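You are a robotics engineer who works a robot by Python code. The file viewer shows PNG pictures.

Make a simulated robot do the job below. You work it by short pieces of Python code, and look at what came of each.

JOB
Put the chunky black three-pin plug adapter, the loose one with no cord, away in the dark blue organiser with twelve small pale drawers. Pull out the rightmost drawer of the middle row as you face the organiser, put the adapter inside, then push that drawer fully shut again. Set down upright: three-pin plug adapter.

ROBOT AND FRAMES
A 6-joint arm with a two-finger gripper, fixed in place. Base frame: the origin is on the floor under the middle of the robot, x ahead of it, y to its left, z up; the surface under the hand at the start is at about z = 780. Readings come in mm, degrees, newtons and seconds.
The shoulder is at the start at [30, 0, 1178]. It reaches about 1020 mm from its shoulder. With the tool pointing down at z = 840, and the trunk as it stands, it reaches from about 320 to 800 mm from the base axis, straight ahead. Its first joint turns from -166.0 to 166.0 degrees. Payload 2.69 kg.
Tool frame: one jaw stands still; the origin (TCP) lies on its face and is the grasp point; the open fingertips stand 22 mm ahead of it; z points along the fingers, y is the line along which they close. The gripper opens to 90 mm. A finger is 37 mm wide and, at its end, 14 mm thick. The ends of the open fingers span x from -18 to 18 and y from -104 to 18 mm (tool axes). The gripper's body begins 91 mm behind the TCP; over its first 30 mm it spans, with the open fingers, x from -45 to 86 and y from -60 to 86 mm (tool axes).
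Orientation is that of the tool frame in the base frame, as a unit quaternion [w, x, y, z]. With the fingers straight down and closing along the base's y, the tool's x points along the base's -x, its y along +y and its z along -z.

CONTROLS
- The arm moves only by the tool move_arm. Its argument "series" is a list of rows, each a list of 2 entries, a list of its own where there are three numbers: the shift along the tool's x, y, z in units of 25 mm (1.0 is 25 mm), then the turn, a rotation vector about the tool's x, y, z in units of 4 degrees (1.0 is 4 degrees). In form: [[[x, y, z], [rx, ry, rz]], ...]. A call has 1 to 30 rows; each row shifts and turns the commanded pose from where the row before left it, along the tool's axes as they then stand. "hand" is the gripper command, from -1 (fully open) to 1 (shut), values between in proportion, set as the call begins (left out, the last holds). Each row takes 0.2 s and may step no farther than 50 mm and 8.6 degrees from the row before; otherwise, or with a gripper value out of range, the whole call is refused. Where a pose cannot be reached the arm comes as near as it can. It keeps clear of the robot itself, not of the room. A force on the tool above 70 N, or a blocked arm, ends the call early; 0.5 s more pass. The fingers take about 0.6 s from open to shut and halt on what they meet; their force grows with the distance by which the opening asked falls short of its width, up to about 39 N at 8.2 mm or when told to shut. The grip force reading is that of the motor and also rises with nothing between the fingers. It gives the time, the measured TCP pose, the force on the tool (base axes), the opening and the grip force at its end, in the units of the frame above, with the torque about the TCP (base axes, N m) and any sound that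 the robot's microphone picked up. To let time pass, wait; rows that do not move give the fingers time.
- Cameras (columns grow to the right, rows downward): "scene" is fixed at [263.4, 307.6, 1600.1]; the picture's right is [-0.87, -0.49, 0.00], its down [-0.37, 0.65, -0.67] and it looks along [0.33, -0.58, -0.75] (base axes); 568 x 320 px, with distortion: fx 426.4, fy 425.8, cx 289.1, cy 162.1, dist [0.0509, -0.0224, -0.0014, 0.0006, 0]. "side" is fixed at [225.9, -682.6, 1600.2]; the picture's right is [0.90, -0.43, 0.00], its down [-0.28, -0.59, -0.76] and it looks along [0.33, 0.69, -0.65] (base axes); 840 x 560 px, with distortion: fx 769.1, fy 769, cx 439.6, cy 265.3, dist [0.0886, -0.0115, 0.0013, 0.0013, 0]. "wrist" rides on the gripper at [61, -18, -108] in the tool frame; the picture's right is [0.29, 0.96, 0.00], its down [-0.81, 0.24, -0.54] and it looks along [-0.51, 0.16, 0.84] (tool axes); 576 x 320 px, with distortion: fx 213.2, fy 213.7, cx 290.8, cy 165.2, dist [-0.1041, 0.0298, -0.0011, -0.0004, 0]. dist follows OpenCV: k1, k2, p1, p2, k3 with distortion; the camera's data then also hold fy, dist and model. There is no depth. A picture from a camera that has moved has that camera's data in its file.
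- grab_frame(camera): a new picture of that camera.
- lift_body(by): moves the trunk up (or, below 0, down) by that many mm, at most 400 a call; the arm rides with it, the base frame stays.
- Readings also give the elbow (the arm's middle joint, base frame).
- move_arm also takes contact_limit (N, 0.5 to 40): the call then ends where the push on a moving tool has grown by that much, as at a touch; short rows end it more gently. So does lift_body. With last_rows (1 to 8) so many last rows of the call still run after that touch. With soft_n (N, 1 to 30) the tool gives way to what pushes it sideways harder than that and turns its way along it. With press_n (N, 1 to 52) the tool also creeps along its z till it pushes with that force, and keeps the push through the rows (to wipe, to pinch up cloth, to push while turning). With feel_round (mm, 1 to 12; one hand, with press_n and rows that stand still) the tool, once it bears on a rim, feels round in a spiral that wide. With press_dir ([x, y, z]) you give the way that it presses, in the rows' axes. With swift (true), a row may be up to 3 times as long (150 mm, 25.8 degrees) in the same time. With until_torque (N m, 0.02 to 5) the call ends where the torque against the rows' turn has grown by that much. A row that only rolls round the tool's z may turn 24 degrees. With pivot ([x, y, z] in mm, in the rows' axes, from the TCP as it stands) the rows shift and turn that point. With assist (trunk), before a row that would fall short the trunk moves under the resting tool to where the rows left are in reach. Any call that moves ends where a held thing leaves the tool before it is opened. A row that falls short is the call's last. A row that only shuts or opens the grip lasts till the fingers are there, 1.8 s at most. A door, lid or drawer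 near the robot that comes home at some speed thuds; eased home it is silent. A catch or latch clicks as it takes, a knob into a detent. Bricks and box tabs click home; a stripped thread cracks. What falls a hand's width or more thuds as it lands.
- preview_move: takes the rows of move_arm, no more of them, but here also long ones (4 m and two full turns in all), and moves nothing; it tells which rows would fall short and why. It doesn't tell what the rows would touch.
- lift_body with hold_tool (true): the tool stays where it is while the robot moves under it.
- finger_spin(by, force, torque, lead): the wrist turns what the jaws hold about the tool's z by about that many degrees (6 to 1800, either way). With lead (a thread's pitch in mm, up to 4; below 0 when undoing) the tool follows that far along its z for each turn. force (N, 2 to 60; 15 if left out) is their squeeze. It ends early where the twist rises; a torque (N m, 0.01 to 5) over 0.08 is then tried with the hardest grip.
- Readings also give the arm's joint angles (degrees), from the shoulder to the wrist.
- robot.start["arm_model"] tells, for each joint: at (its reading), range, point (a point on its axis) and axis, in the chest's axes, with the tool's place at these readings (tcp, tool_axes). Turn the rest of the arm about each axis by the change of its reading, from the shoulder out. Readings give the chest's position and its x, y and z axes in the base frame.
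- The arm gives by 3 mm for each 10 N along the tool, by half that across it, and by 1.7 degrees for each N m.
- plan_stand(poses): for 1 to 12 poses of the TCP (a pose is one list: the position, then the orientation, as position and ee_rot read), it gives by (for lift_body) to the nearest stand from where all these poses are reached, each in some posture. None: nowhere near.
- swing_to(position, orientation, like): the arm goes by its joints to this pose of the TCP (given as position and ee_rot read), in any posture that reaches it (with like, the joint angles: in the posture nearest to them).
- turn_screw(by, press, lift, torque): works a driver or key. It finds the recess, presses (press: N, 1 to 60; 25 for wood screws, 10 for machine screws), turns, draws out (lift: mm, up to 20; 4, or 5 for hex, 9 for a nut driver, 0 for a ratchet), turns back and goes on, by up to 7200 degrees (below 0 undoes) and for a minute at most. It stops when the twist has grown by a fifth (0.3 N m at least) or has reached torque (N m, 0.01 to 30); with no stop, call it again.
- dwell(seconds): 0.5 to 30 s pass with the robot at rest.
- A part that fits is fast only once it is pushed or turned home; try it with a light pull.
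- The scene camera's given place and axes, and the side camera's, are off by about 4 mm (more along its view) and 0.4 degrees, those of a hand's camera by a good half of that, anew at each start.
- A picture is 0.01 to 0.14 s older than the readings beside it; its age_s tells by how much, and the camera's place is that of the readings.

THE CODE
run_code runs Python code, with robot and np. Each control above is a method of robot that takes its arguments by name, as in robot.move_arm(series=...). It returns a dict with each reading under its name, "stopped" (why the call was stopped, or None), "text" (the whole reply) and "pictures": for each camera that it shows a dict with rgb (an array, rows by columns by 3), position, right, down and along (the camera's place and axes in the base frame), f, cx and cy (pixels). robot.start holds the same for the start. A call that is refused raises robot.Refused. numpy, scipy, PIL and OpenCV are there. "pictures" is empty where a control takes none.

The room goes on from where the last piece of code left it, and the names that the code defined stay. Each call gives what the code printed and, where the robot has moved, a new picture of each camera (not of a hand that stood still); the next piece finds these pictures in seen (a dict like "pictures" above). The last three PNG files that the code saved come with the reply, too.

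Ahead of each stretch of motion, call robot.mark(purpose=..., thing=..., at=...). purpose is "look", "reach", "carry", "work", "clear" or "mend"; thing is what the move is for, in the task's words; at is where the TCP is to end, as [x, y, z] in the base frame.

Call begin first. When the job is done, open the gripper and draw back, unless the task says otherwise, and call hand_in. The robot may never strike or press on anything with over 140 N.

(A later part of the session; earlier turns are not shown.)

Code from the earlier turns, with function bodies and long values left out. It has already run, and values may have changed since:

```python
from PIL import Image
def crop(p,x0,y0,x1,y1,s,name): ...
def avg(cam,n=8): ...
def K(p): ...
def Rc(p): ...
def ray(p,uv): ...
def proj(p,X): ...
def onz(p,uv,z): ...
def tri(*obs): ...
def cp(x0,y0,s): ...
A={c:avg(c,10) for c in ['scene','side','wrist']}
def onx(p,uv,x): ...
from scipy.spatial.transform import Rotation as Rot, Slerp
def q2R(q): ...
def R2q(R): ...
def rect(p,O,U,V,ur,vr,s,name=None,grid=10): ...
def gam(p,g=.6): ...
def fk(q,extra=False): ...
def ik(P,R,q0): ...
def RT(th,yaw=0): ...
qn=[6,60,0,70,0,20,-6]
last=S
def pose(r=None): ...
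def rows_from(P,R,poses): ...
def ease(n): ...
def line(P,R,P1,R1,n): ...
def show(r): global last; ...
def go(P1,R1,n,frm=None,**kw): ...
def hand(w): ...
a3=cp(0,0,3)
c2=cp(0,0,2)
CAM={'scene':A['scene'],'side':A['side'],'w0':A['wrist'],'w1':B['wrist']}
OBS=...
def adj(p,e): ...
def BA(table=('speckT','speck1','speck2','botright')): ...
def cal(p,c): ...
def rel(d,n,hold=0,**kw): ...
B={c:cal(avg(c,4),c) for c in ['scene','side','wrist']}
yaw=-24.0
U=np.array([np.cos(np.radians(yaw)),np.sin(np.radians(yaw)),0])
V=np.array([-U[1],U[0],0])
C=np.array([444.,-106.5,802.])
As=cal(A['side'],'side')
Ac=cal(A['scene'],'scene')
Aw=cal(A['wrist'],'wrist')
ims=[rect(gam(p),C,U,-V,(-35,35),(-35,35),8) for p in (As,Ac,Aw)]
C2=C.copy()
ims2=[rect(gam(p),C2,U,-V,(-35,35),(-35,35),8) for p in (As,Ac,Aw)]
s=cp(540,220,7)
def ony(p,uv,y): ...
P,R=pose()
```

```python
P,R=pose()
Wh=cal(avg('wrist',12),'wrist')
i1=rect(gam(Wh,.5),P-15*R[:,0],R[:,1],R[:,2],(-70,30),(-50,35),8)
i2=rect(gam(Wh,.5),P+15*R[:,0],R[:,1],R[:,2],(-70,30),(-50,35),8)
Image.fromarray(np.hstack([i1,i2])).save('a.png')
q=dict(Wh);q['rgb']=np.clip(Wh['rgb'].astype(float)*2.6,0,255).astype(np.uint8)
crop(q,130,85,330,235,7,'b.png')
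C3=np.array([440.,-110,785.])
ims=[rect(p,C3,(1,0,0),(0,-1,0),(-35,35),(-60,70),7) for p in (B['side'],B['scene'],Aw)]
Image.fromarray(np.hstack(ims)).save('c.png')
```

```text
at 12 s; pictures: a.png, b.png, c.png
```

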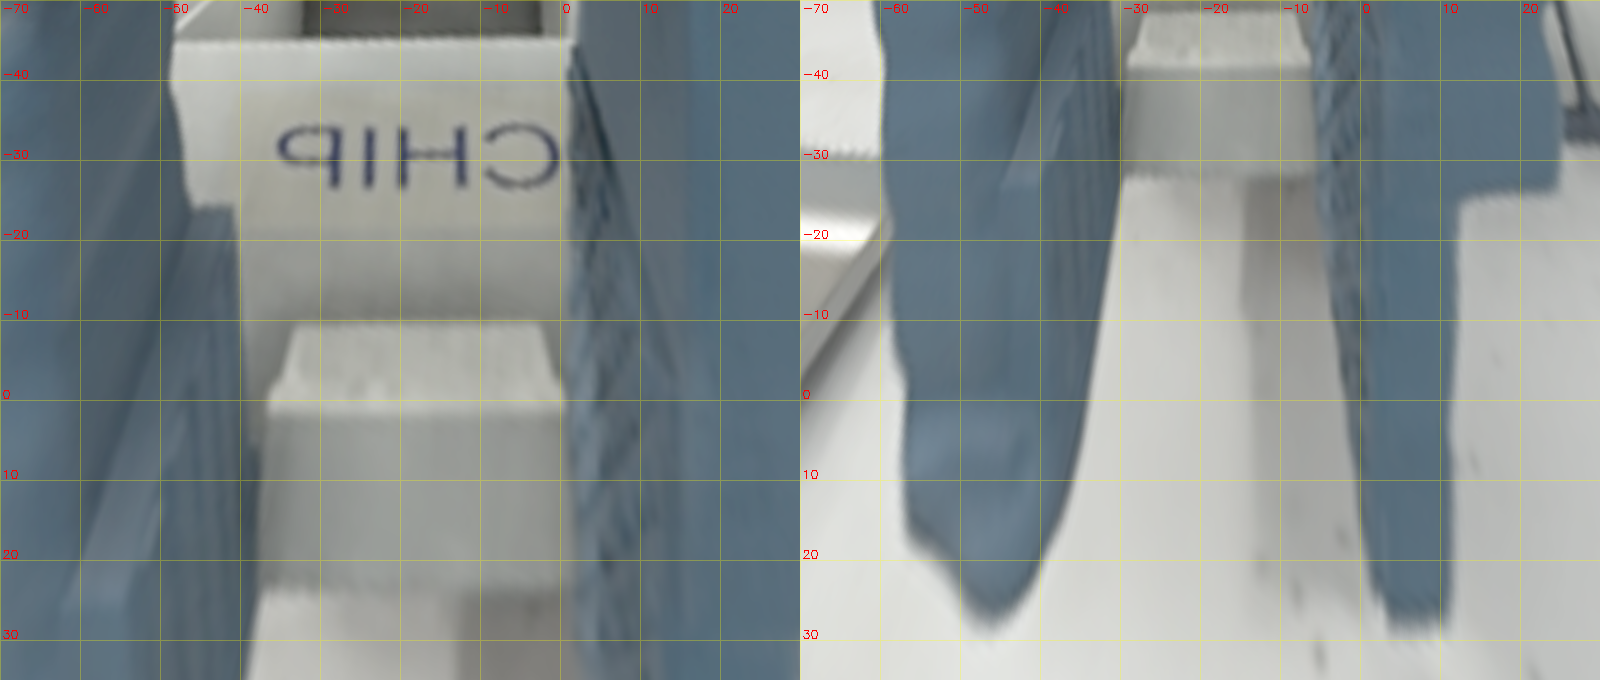

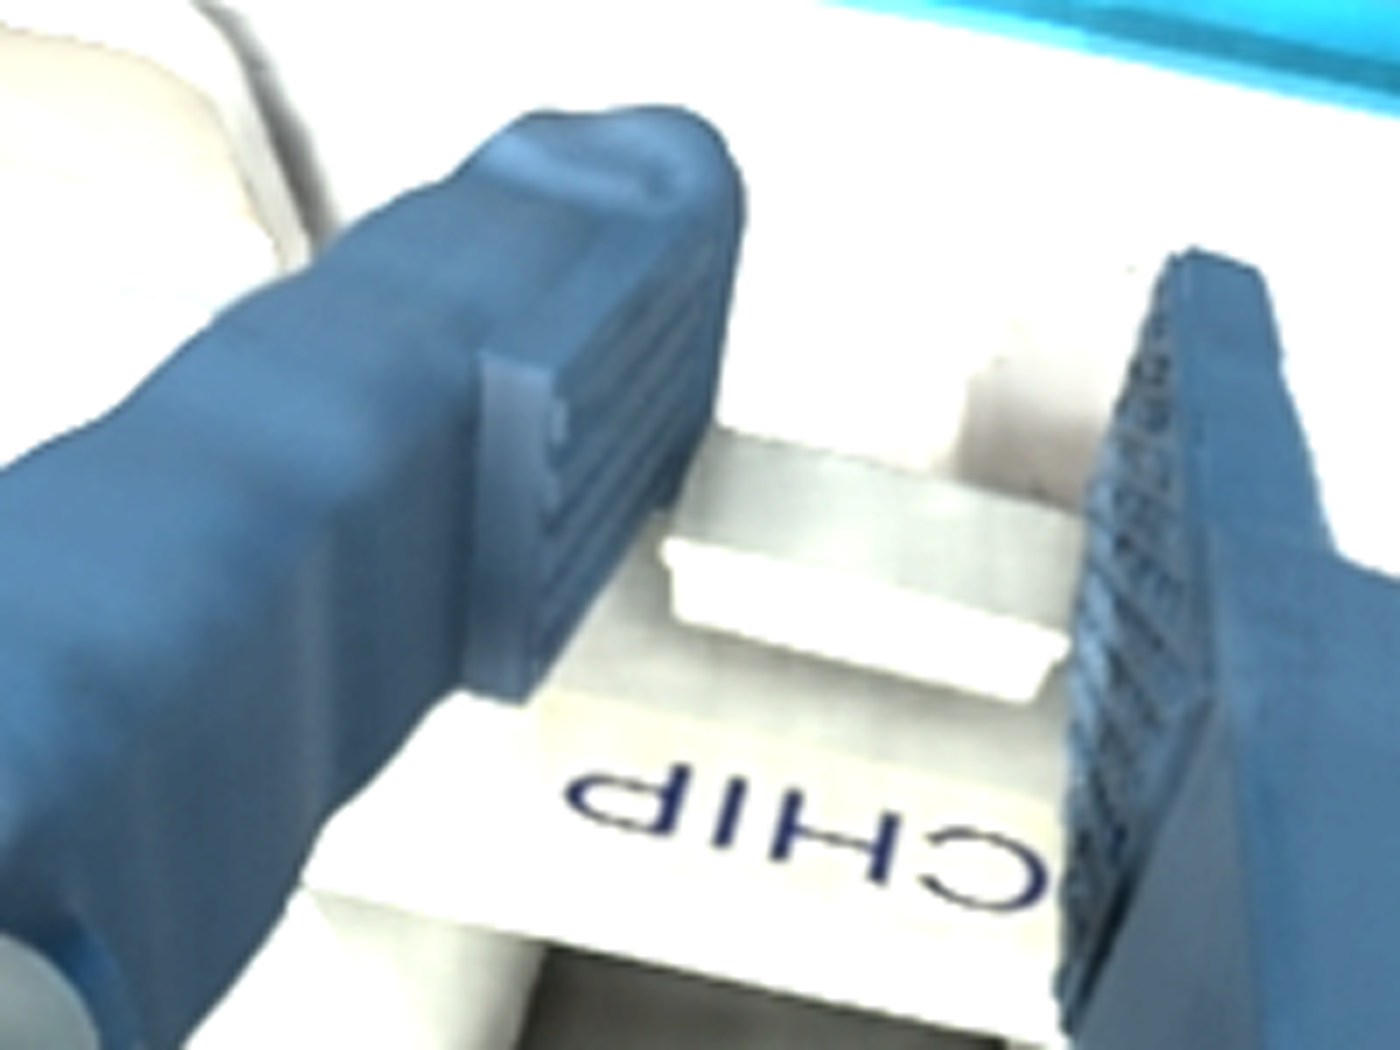

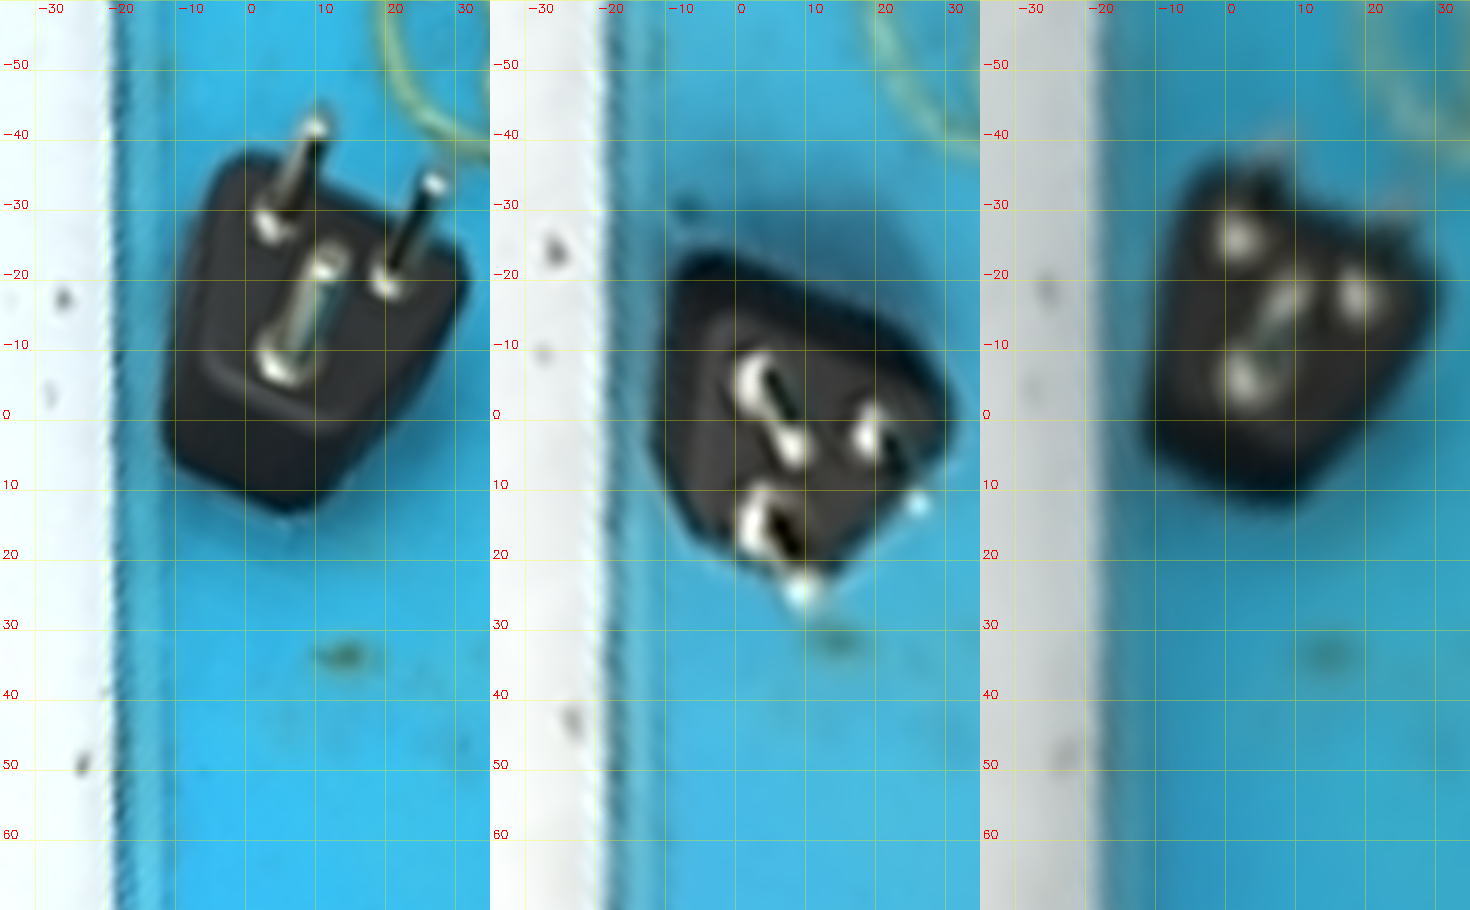

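```python
yaw=-24.5
U=np.array([np.cos(np.radians(yaw)),np.sin(np.radians(yaw)),0]);V=np.array([-U[1],U[0],0])
G=np.array([444,-106.5,812.5])-2.5*U+18.5*V
RG=RT(12,yaw)
qa,_=ik(np.array([683,-70,880.]),RT(18,-3),last['joint angles']);print(qa)
PG=G+np.array([0,0,48])+2*V-3*U
qb,_=ik(PG,RT(15,yaw),[9,45,0,130,10,-12,0]);print(PG,qb)
print(G,ik(G,RG,qb)[0])
for s in np.linspace(0,1,9):
    p,r_,pt=fk(qa+(qb-qa)*s,True);print(p,p+22*r_[:,2]+18*r_[:,0],pt[5])
for th in (12,):
    for z in (945,880):
        q,e=ik(np.array([783,-71.5,z]),RT(th),qn);print(q,e,fk(q,True)[2][5])
```

```text
[ 6.5  51.98  0.   94.53  4.03 15.56 -7.23]
[447.5  -85.56 860.5 ] [  9.42  40.68   0.   134.29  22.27 -10.23  -7.36]
[449.4  -88.63 812.5 ] [ 10.3   48.32   0.   129.85  16.66 -10.24  -2.52]
[683. -70. 880.] [672.69 -69.46 853.51] [ 609.57  -66.13 1106.36]
[657.68 -70.05 873.74] [647.31 -68.62 847.31] [ 585.32  -66.94 1100.46]
[631.18 -70.69 868.49] [620.77 -68.46 842.14] [ 560.05  -67.32 1095.59]
[603.5  -71.92 864.28] [593.06 -68.97 838.01] [ 533.81  -67.24 1091.81]
[574.63 -73.7  861.15] [564.17 -70.15 834.96] [ 506.72  -66.72 1089.15]
[544.59 -76.   859.14] [534.11 -71.96 833.03] [ 478.84  -65.73 1087.65]
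[513.37 -78.78 858.31] [502.86 -74.35 832.27] [ 450.28  -64.28 1087.34]
[480.99 -81.99 858.74] [470.44 -77.29 832.77] [ 421.12  -62.37 1088.25]
[447.5  -85.56 860.5 ] [436.86 -80.72 834.59] [ 391.46  -60.   1090.4 ]
[ 5.79 59.96  0.   62.76  1.68 45.35 -6.86] 5.127342983000371e-05 [ 733.53  -71.47 1177.8 ]
[ 5.79 65.7   0.   61.73  1.84 40.64 -7.07] 5.0089824941301977e-05 [ 733.53  -71.47 1112.8 ]
at 12 s; pictures: none, as the robot has not moved
```

```python
Z=[[0,0,0],[0,0,0]]
robot.mark(purpose='clear',thing='rightmost drawer of the middle row',at=[683,-69,888])
P,R=pose()
P1=P+np.array([0,2.5,0])
rows=[Z]+rows_from(P,R,[(P1,R)]+line(P1,R,[683,-69,888],RT(18,-3),4))
show(robot.move_arm(series=rows,hand=hand(50)))
if last['stopped'] is None and last['grip_width']>47:
    robot.mark(purpose='reach',thing='three-pin plug adapter',at=G.round().tolist())
    PG=G+np.array([0,0,58])+2*V-4*U
    qb,_=ik(PG,RT(16,yaw),qb)
    show(robot.swing_to(position=PG.tolist(),orientation=R2q(RT(16,yaw)),like=qb.tolist()))
    print(PG,qb)
B={c:cal(avg(c,4),c) for c in ['scene','side','wrist']}
crop(B['wrist'],140,20,400,220,5,'a.png')
```

```text
t: 13.9
position: [683.4, -71.0, 889.0]
ee_rot: [0.158, 0.029, 0.987, -0.003]
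force: [0.1, 0.3, 0.3]
moment: [0.01, 0.02, 0.0]
grip_width: 49.8
grasp_force: 0.0
joint angles: [6.6, 50.4, 0.0, 95.9, 4.6, 15.5, -7.4]
elbow: [367.5, -38.0, 1406.0]
joints allow a turn about the tool's z of: [180.0, -160.0]
trunk travel left (down, up): [-247.0, 293.0]
chest position: [4.1, -0.9, 1178.2]
chest axes: [[1.0, 0.0, -0.0037], [0.0, 1.0, 0.0004], [0.0037, -0.0004, 1.0]]
t: 15.8
position: [445.4, -85.5, 870.8]
ee_rot: [0.137, 0.21, 0.968, -0.028]
force: [0.6, -0.5, -0.4]
moment: [0.03, 0.01, 0.0]
grip_width: 49.8
grasp_force: 0.1
joint angles: [9.4, 38.7, 0.0, 136.2, 20.2, -11.3, -5.4]
elbow: [309.8, -46.2, 1469.6]
trunk travel left (down, up): [-247.0, 293.0]
chest position: [4.6, -0.4, 1177.2]
chest axes: [[1.0, 0.0, -0.0029], [0.0, 1.0, 0.0005], [0.0029, -0.0005, 1.0]]
[446.59 -85.15 870.5 ] [  9.21  39.06   0.   135.41  22.9  -10.76  -7.82]
at 16 s; pictures: scene, wrist, side, a.png
```

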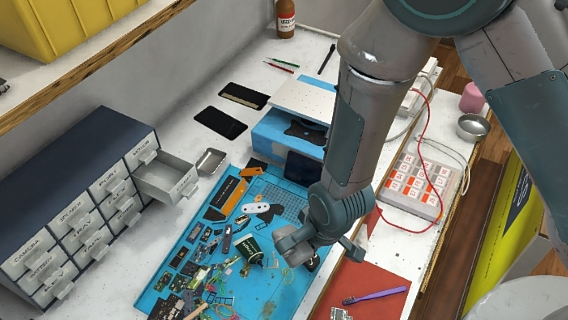

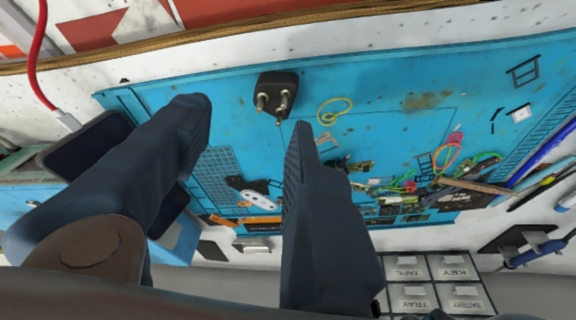

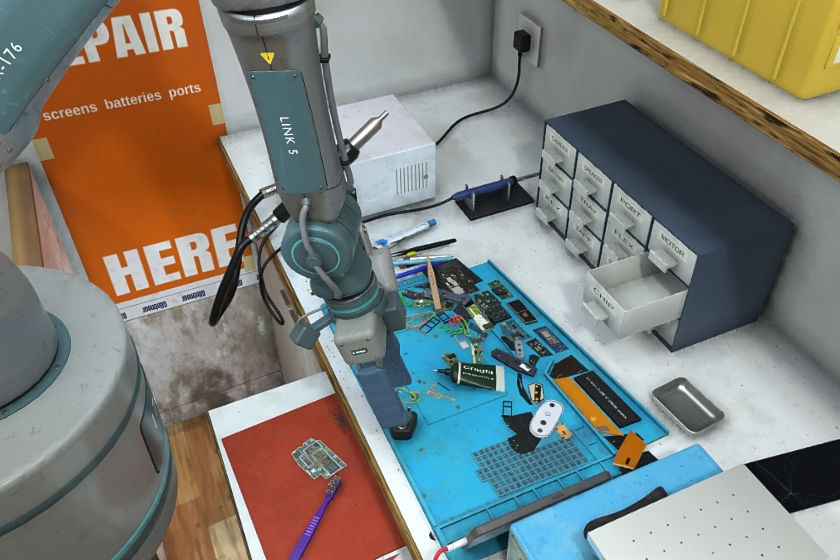

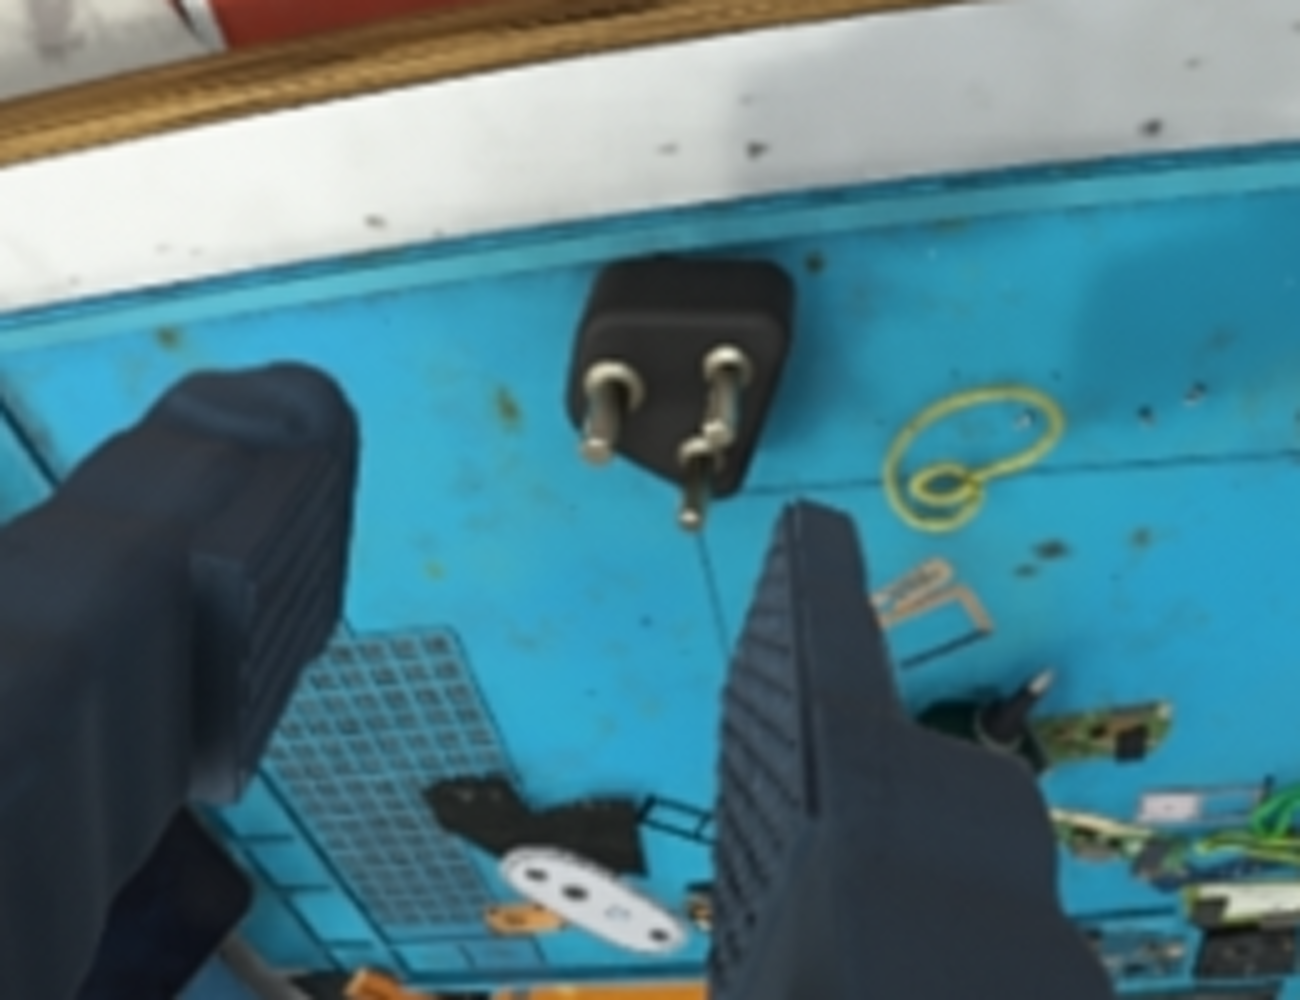

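```python
CAM['w2']=avg('wrist',6);w=cp(140,20,5)
for n,uv in [('big base',(612,388)),('big tip',(597,450)),('L base',(728,368)),('L tip',(717,436)),('R base',(701,456)),('R tip',(690,519)),('speck1',(757,150)),('speck2',(668,149))]:
    OBS[n]['w2']=w(*uv)
E,PX=BA()
for n in ['CHIP tr','MOTOR tl','right1','big base','big tip','L base','L tip','R base','R tip','speck1','matcorner']: print(n,PX[n],{c:(proj(adj(CAM[c],E[c if c in E else 'wrist']),PX[n])[0]-uv).round(1).tolist() for c,uv in OBS[n].items() if uv is not None})
W=cal(CAM['w2'],'wrist')
ims=[rect(gam(p),C,U,-V,(-35,35),(-35,35),9) for p in (W,cal(A['side'],'side'))]
Image.fromarray(np.hstack(ims)).save('a.png')
```

```text
cost 21.779038794371942 scene [ 0.1  -3.49  4.18 -0.08  0.06 -0.27] side [-0.37  2.   -0.12  0.19 -0.03  0.19] wrist [ 0.26  0.49 -2.96  0.27 -0.13 -0.31] table 779.8064206787789
CHIP tr [ 831.05 -109.81  869.65] {'side': [-0.0, 0.2], 'scene': [0.0, 0.1], 'w1': [0.0, 0.1]}
MOTOR tl [829.95 -74.02 928.85] {'side': [0.1, -0.3], 'scene': [0.2, 0.3], 'w1': [-0.0, -0.1]}
right1 [ 850.43 -136.53  902.95] {'side': [0.1, -0.2], 'scene': [0.1, 0.2], 'w1': [-0.0, -0.1]}
big base [ 442.75 -114.05  804.45] {'scene': [0.0, -0.2], 'w0': [-0.1, 0.3], 'side': [-0.1, -0.0], 'w2': [0.0, -0.1]}
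big tip [ 443.54 -113.72  821.75] {'scene': [-0.1, 0.1], 'w0': [0.3, 0.1], 'side': [-0.1, 0.4], 'w2': [-0.0, 0.2]}
L base [441.35 -94.59 804.1 ] {'scene': [-0.3, -0.2], 'w0': [0.1, 0.3], 'side': [0.1, -0.1], 'w2': [-0.1, -0.3]}
L tip [442.48 -94.83 822.11] {'scene': [-0.1, -0.0], 'w0': [0.2, 0.3], 'side': [0.2, -0.1], 'w2': [-0.1, -0.2]}
R base [ 457.79 -102.11  803.42] {'scene': [-0.0, -0.2], 'w0': [0.1, 0.3], 'side': [0.1, -0.1], 'w2': [-0.0, -0.2]}
R tip [ 458.6  -102.07  820.79] {'scene': [0.2, 0.1], 'w0': [0.2, -0.0], 'side': [0.0, 0.4], 'w2': [0.1, 0.2]}
speck1 [417.03 -87.98 779.68] {'scene': [0.1, 0.0], 'w0': [-0.1, -0.1], 'side': [-0.2, -0.2], 'w2': [-0.1, 0.1]}
matcorner [ 480.91 -110.48  782.23] {'scene': [0.0, 0.1], 'w0': [-0.1, -0.4], 'side': [0.1, -0.2]}
at 16 s; pictures: a.png
```

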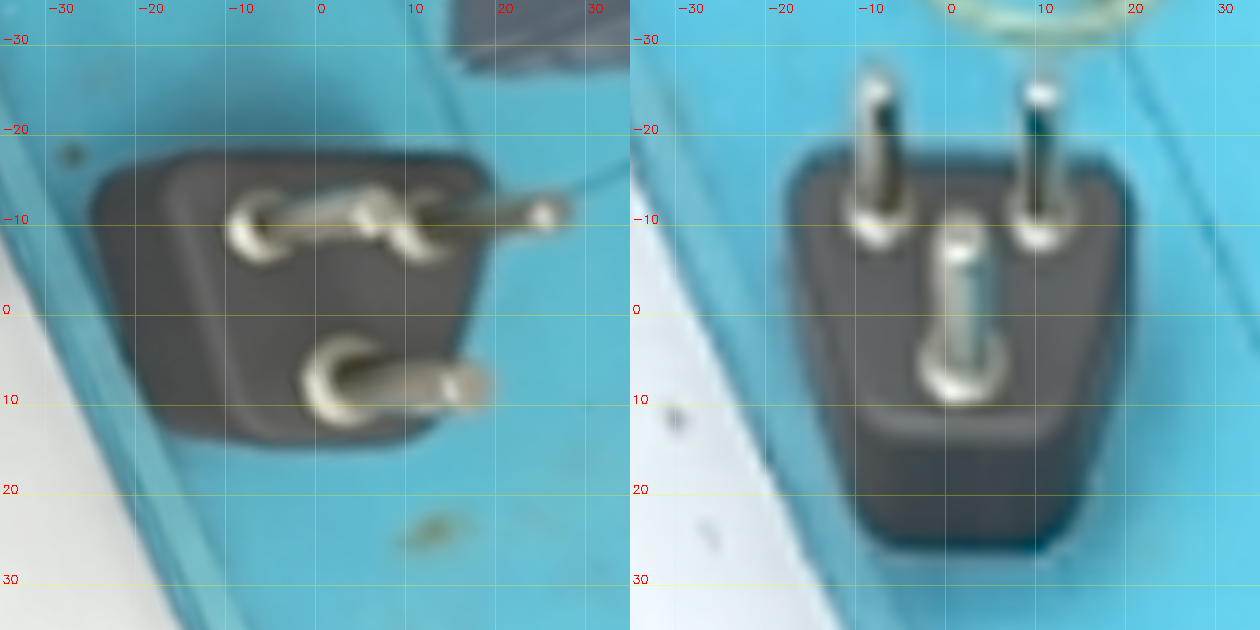

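```python
G=np.array([444,-106.5,812.5])-1*U+20.5*V;RG=RT(12,-25)
print(G)
r=go(G,RG,7)
P,R=pose();print((P-C)@U,(P-C)@V,np.degrees(Rot.from_matrix(R@RG.T).as_rotvec()))
B={c:cal(avg(c,4),c) for c in ['side','wrist']}
crop(gam(B['wrist'],.7),160,60,380,220,6,'a.png')
crop(B['side'],350,370,460,470,9,'b.png')
```

```text
[451.59 -87.43 812.5 ]
t: 17.4
position: [453.4, -87.0, 812.9]
ee_rot: [0.101, 0.214, 0.971, -0.025]
force: [-0.3, -0.3, -0.3]
moment: [-0.01, -0.01, 0.0]
grip_width: 49.8
grasp_force: 0.0
joint angles: [9.8, 48.2, 0.0, 129.9, 18.9, -10.4, -3.9]
elbow: [354.7, -53.4, 1419.4]
joints allow a turn about the tool's z of: [180.0, -170.0]
trunk travel left (down, up): [-247.0, 293.0]
chest position: [4.9, -0.4, 1177.2]
chest axes: [[1.0, 0.0, -0.0031], [0.0, 1.0, 0.0005], [0.0031, -0.0005, 1.0]]
0.4671177144428239 21.64236126306123 [-0.25  0.18  0.11]
at 17 s; pictures: scene, wrist, side, a.png, b.png
```

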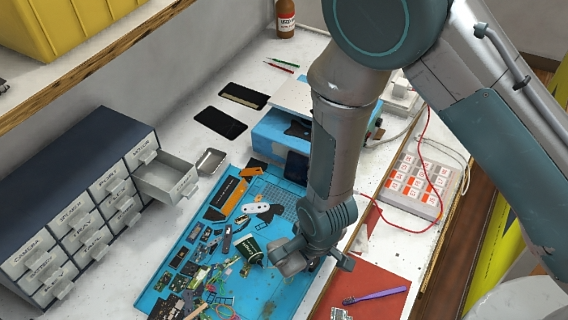

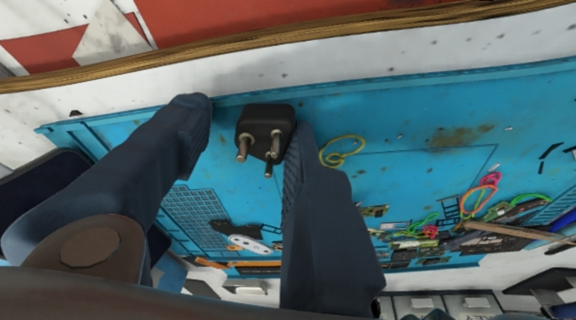

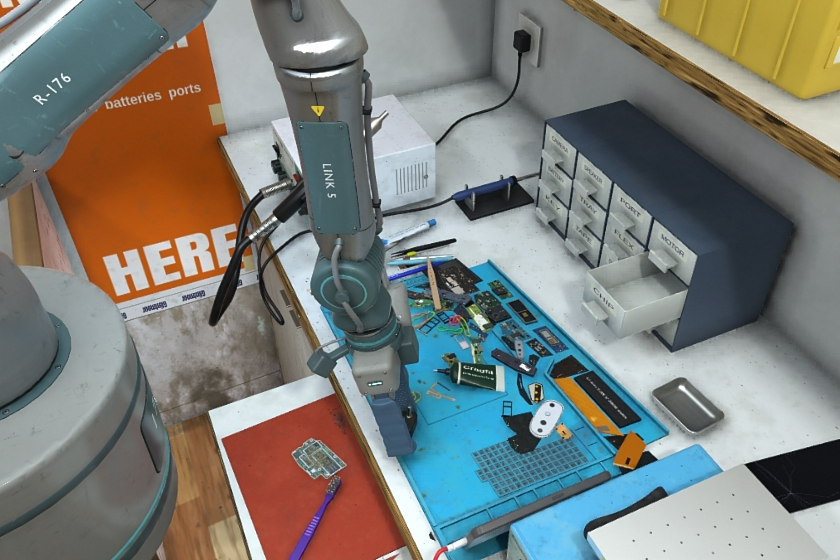

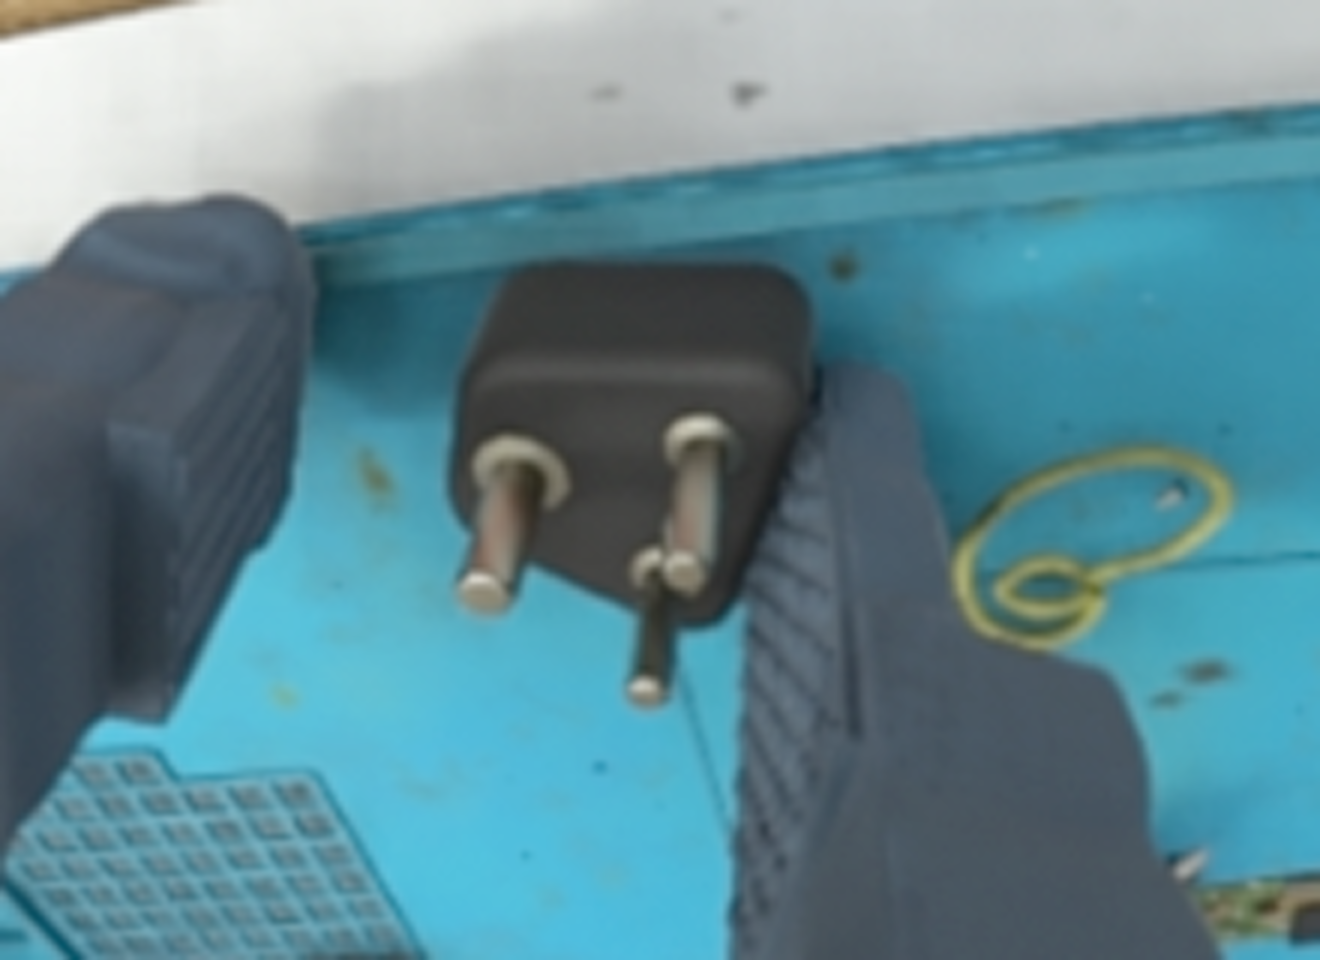

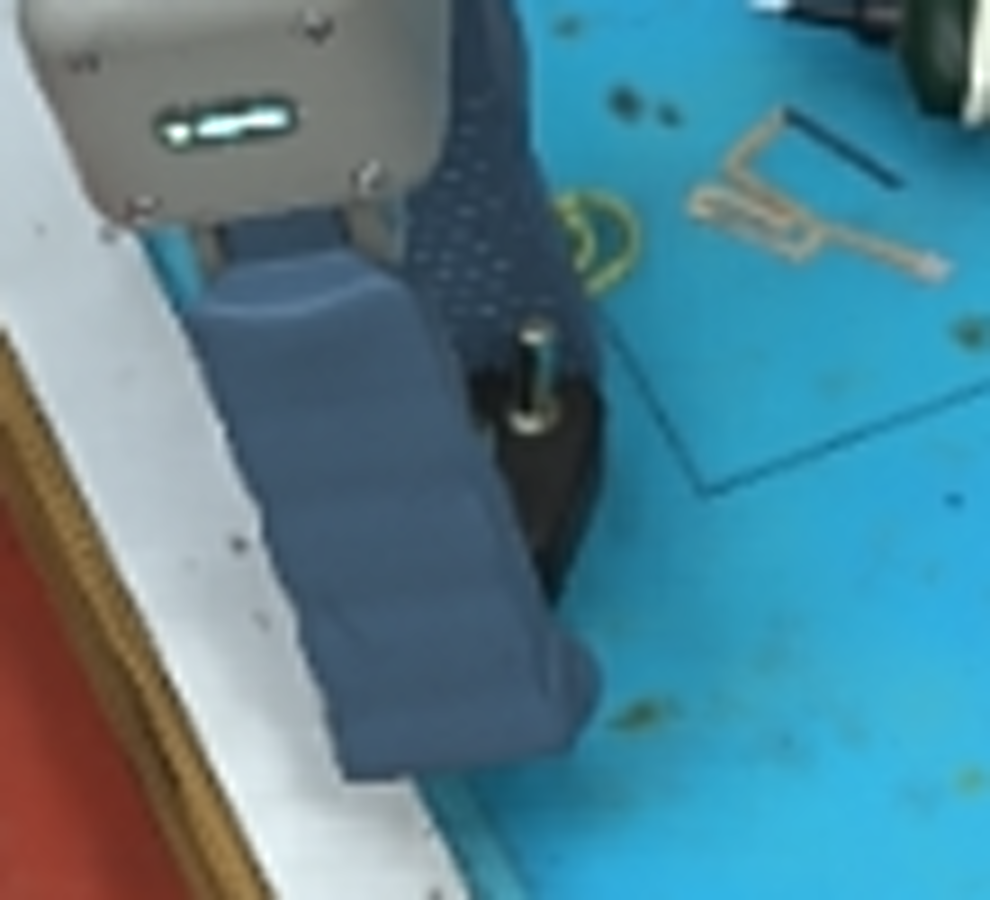

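```python
r=rel(-2.6*V-0.5*U+np.array([0,0,-0.8]),1,hold=2,hand=hand(24))
Pg,Rg=pose()
Wg=cal(avg('wrist',4),'wrist')
crop(gam(Wg,.7),160,60,380,220,6,'a.png')
```

```text
t: 18.1
position: [451.8, -90.5, 811.6]
ee_rot: [0.102, 0.214, 0.971, -0.024]
force: [0.5, 0.8, 1.8]
mean force: [0.45, 1.43, 2.27]
moment: [0.07, -0.05, 0.05]
grip_width: 32.5
grasp_force: 33.7
joint angles: [10.2, 48.2, 0.0, 130.0, 18.0, -10.5, -3.5]
elbow: [353.5, -57.4, 1419.4]
joints allow a turn about the tool's z of: [180.0, -170.0]
trunk travel left (down, up): [-247.0, 293.0]
chest position: [4.6, -0.2, 1177.2]
chest axes: [[1.0, 0.0001, -0.0029], [-0.0001, 1.0, 0.0004], [0.0029, -0.0004, 1.0]]
at 18 s; pictures: scene, wrist, side, a.png
```

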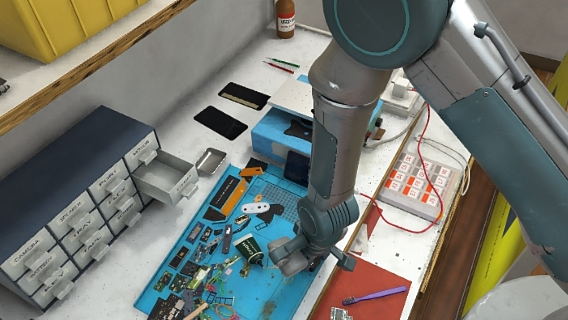

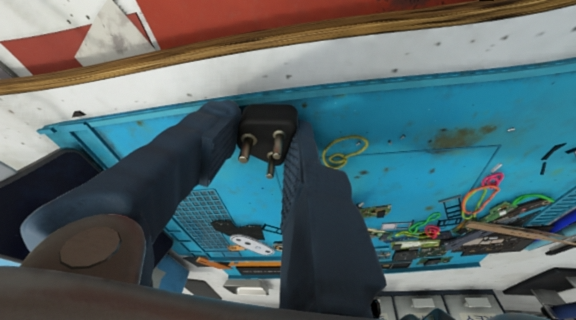

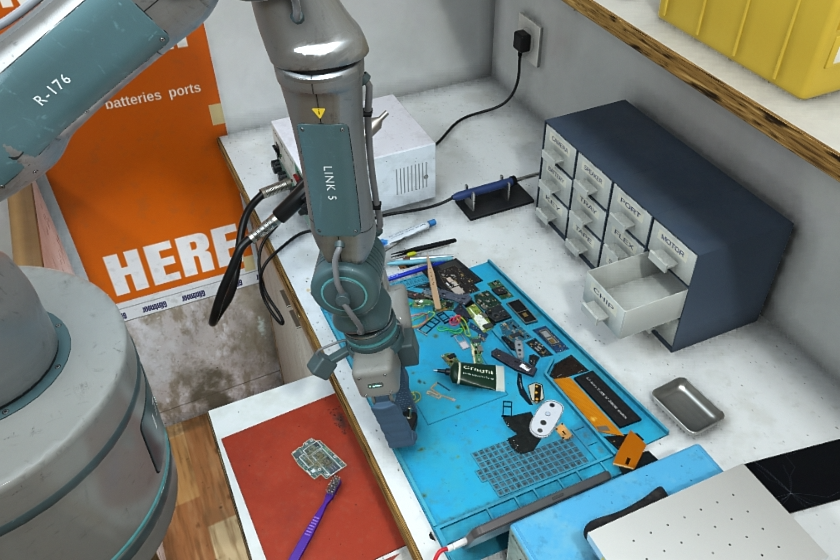

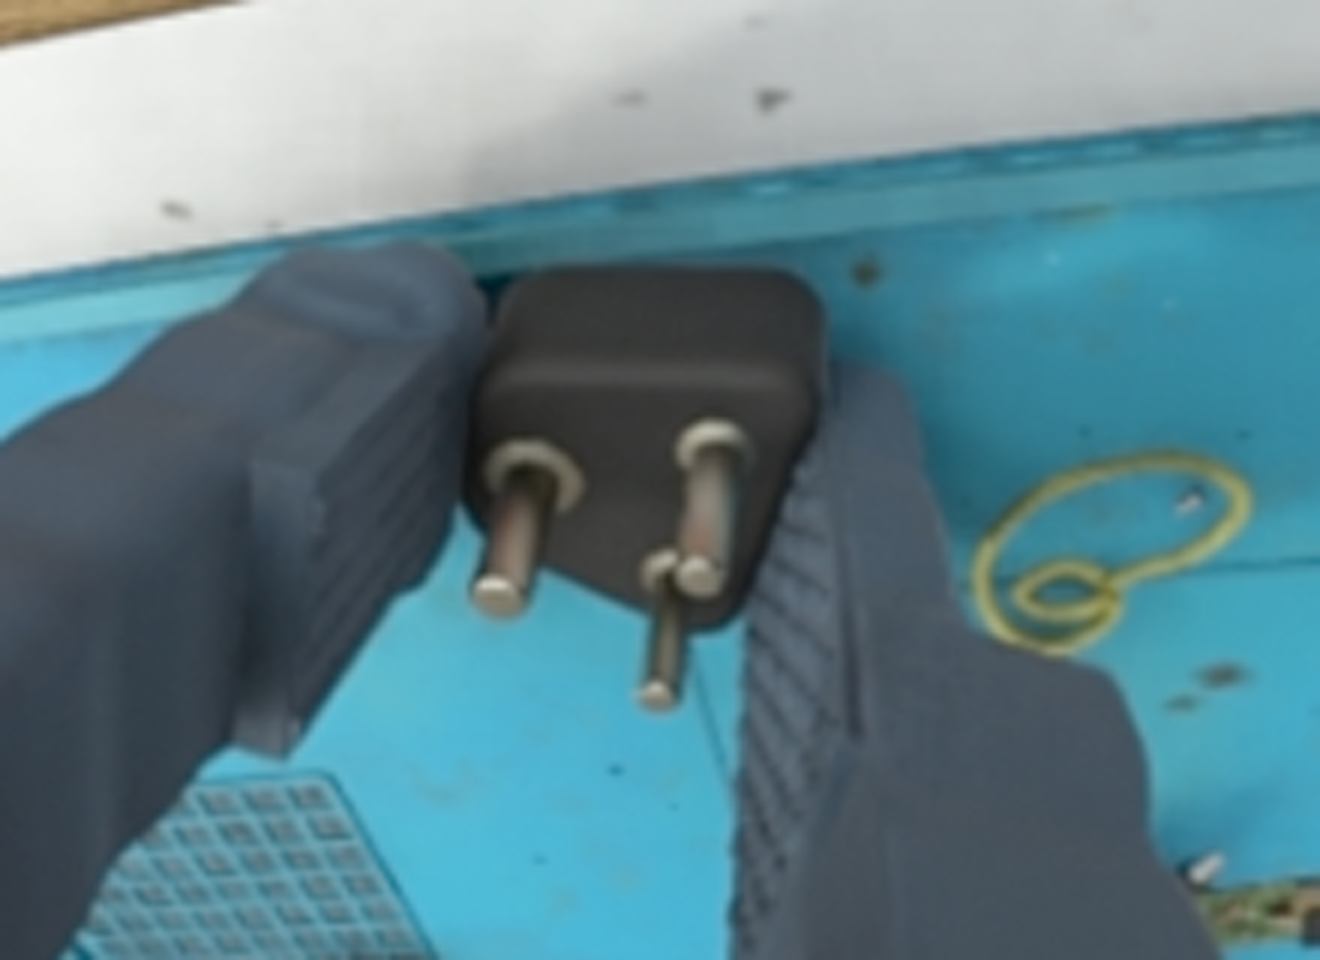

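```python
Ac=cal(A['scene'],'scene');As=cal(A['side'],'side')
print(tri((Ac,a3(338,57)),(As,c2(1466,112))))
for z in (1222,1212,1200):
    t=onz(Ac,a3(265,178),z);print(t,onx(Ac,a3(295,205),t[0]))
for PL,th in [((460,-88,885),14),((470,-87,900),16)]:
    qa,_=ik(np.array(PL,float),RT(th,-14),last['joint angles']);qb,_=ik(np.array([783,-71.5,943]),RT(12),qn);print(qa,qb)
    for s in np.linspace(0,1,11):
        p,r_,pt=fk(qa+(qb-qa)*s,True);print(p,pt[5],np.degrees(np.arccos(-r_[2,2])))
```

```text
(array([ 835.4, -119.3, 1228.2]), [1.8, 1.8])
[ 796.51  -25.28 1222.  ] [ 796.51  -34.97 1199.85]
[ 810.57  -33.98 1212.  ] [ 810.57  -43.92 1189.26]
[ 827.45  -44.41 1200.  ] [ 827.45  -54.67 1176.56]
[ 11.19  37.16   0.   132.67  10.12  -3.87  -7.37] [ 5.79 60.13  0.   62.76  1.69 45.19 -6.86]
[460. -88. 885.] [ 404.15  -74.05 1115.94] 13.996985135171439
[501.22 -87.97 883.34] [ 445.13  -78.1  1114.43] 13.84382528842403
[540.93 -87.5  883.59] [ 484.88  -81.16 1114.82] 13.708667683953436
[578.92 -86.63 885.68] [ 523.17  -83.2  1117.04] 13.572649341063896
[615.01 -85.37 889.52] [ 559.78  -84.26 1121.02] 13.421313671464612
[649.04 -83.77 894.99] [ 594.52  -84.34 1126.67] 13.245097571892384
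[680.84 -81.85 902.01] [ 627.17  -83.48 1133.87] 13.039460267721465
[710.27 -79.64 910.44] [ 657.56  -81.72 1142.52] 12.804769036587237
[737.19 -77.16 920.17] [ 685.52  -79.09 1152.49] 12.546010846325181
[761.47 -74.44 931.07] [ 710.89  -75.66 1163.63] 12.272346185575223
[783.  -71.5 943. ] [ 733.53  -71.47 1175.8 ] 11.996472201976466
[ 10.69  35.22   0.   132.71  13.13  -4.01  -9.92] [ 5.79 60.13  0.   62.76  1.69 45.19 -6.86]
[470. -87. 900.] [ 406.36  -71.11 1128.79] 15.997381446067534
[510.66 -85.79 898.08] [ 447.21  -75.14 1127.22] 15.682486507784505
[549.61 -84.4  897.77] [ 486.76  -78.23 1127.24] 15.387882863878641
[586.68 -82.9  899.  ] [ 524.79  -80.4  1128.8 ] 15.086860343504185
[621.74 -81.31 901.67] [ 561.12  -81.65 1131.82] 14.758960448534316
[654.65 -79.67 905.7 ] [ 595.55  -82.   1136.24] 14.390792009611296
[685.29 -78.02 911.  ] [ 627.91  -81.48 1141.96] 13.97637283249159
[713.55 -76.37 917.47] [ 658.04  -80.12 1148.88] 13.517205104872978
[739.31 -74.72 925.03] [ 685.78  -77.97 1156.91] 13.022218130232876
[762.49 -73.1  933.57] [ 710.99  -75.07 1165.93] 12.507608360973885
[783.  -71.5 943. ] [ 733.53  -71.47 1175.8 ] 11.996472201976466
at 18 s; pictures: none, as the robot has not moved
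```

```python
robot.mark(purpose='carry',thing='three-pin plug adapter',at=[785,-71,879])
r=go([456,-90,876],RT(14,-17),5)
if last['stopped'] is None and last['grip_width']>29:
    PD=np.array([725,-71.,943]);qb,_=ik(PD,RT(12),qn)
    show(robot.swing_to(position=PD.tolist(),orientation=R2q(RT(12)),like=qb.tolist()))
B={c:cal(avg(c,5),c) for c in ['scene','side','wrist']}
crop(gam(B['wrist'],.7),160,60,380,260,6,'a.png')
crop(B['side'],540,200,720,360,7,'b.png')
```

```text
t: 19.5
position: [456.8, -89.7, 877.2]
ee_rot: [0.117, 0.149, 0.982, -0.017]
force: [0.7, 0.9, 0.0]
moment: [0.0, 0.04, -0.01]
grip_width: 32.5
grasp_force: 33.1
joint angles: [11.1, 38.0, 0.0, 133.3, 15.2, -5.2, -9.2]
elbow: [303.1, -57.2, 1476.0]
joints allow a turn about the tool's z of: [190.0, -170.0]
trunk travel left (down, up): [-247.0, 293.0]
chest position: [4.5, -0.4, 1177.2]
chest axes: [[1.0, 0.0, -0.0028], [0.0, 1.0, 0.0005], [0.0028, -0.0005, 1.0]]
Traceback (most recent call last):
  File "code23", line 6, in <module>
    show(robot.swing_to(position=PD.tolist(),orientation=R2q(RT(12)),like=qb.tolist()))
         ~~~~~~~~~~~~~~^^^^^^^^^^^^^^^^^^^^^^^^^^^^^^^^^^^^^^^^^^^^^^^^^^^^^^^^^^^^^^^
Refused: it found no way there; nothing moved
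at 20 s; pictures: scene, wrist, side
```

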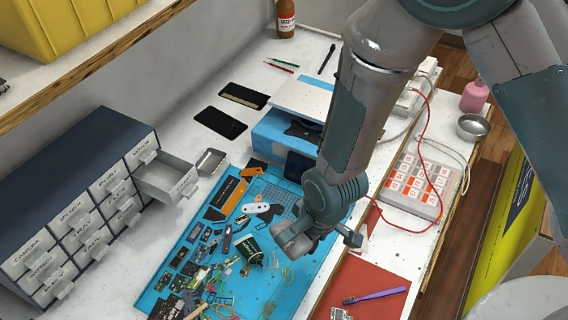

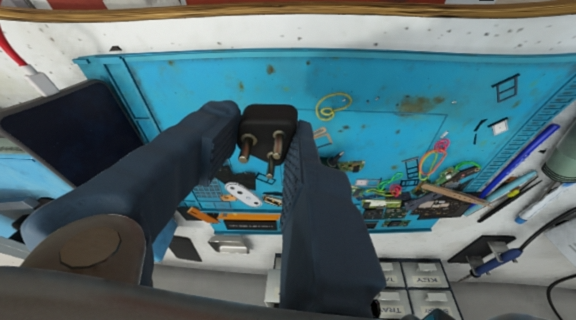

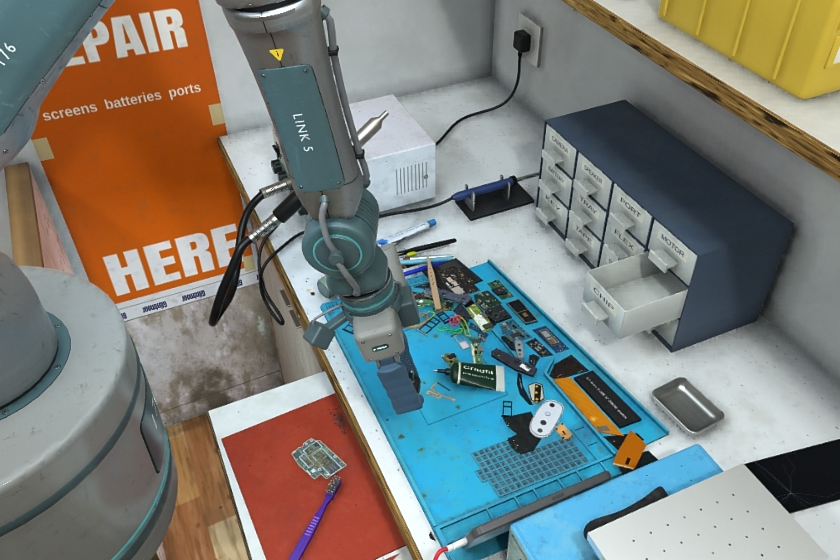

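```python
for PD in [(705,-71,945),(680,-71,945),(650,-72,945),(600,-74,942)]:
    PD=np.array(PD,float);qb,_=ik(PD,RT(12),qn)
    try:
        show(robot.swing_to(position=PD.tolist(),orientation=R2q(RT(12)),like=qb.tolist()));print(PD,qb);break
    except robot.Refused as e: print(PD,qb,e)
B={c:cal(avg(c,5),c) for c in ['scene','side','wrist']}
crop(gam(B['wrist'],.7),160,60,380,260,6,'a.png')
crop(B['side'],540,200,720,360,7,'b.png')
```

```text
t: 21.5
position: [704.4, -70.7, 944.9]
ee_rot: [0.104, 0.001, 0.995, 0.0]
force: [0.0, 0.8, 0.1]
moment: [0.02, 0.03, 0.02]
grip_width: 32.5
grasp_force: 33.4
joint angles: [6.5, 48.7, 0.0, 86.0, 2.4, 33.2, -8.3]
elbow: [358.1, -38.8, 1415.8]
trunk travel left (down, up): [-247.0, 293.0]
chest position: [4.6, -0.8, 1177.9]
chest axes: [[1.0, 0.0, -0.0038], [0.0, 1.0, 0.0005], [0.0038, -0.0005, 1.0]]
[705. -71. 945.] [ 6.47 49.54  0.   84.8   2.41 33.76 -8.34]
at 22 s; pictures: scene, wrist, side, a.png, b.png
```

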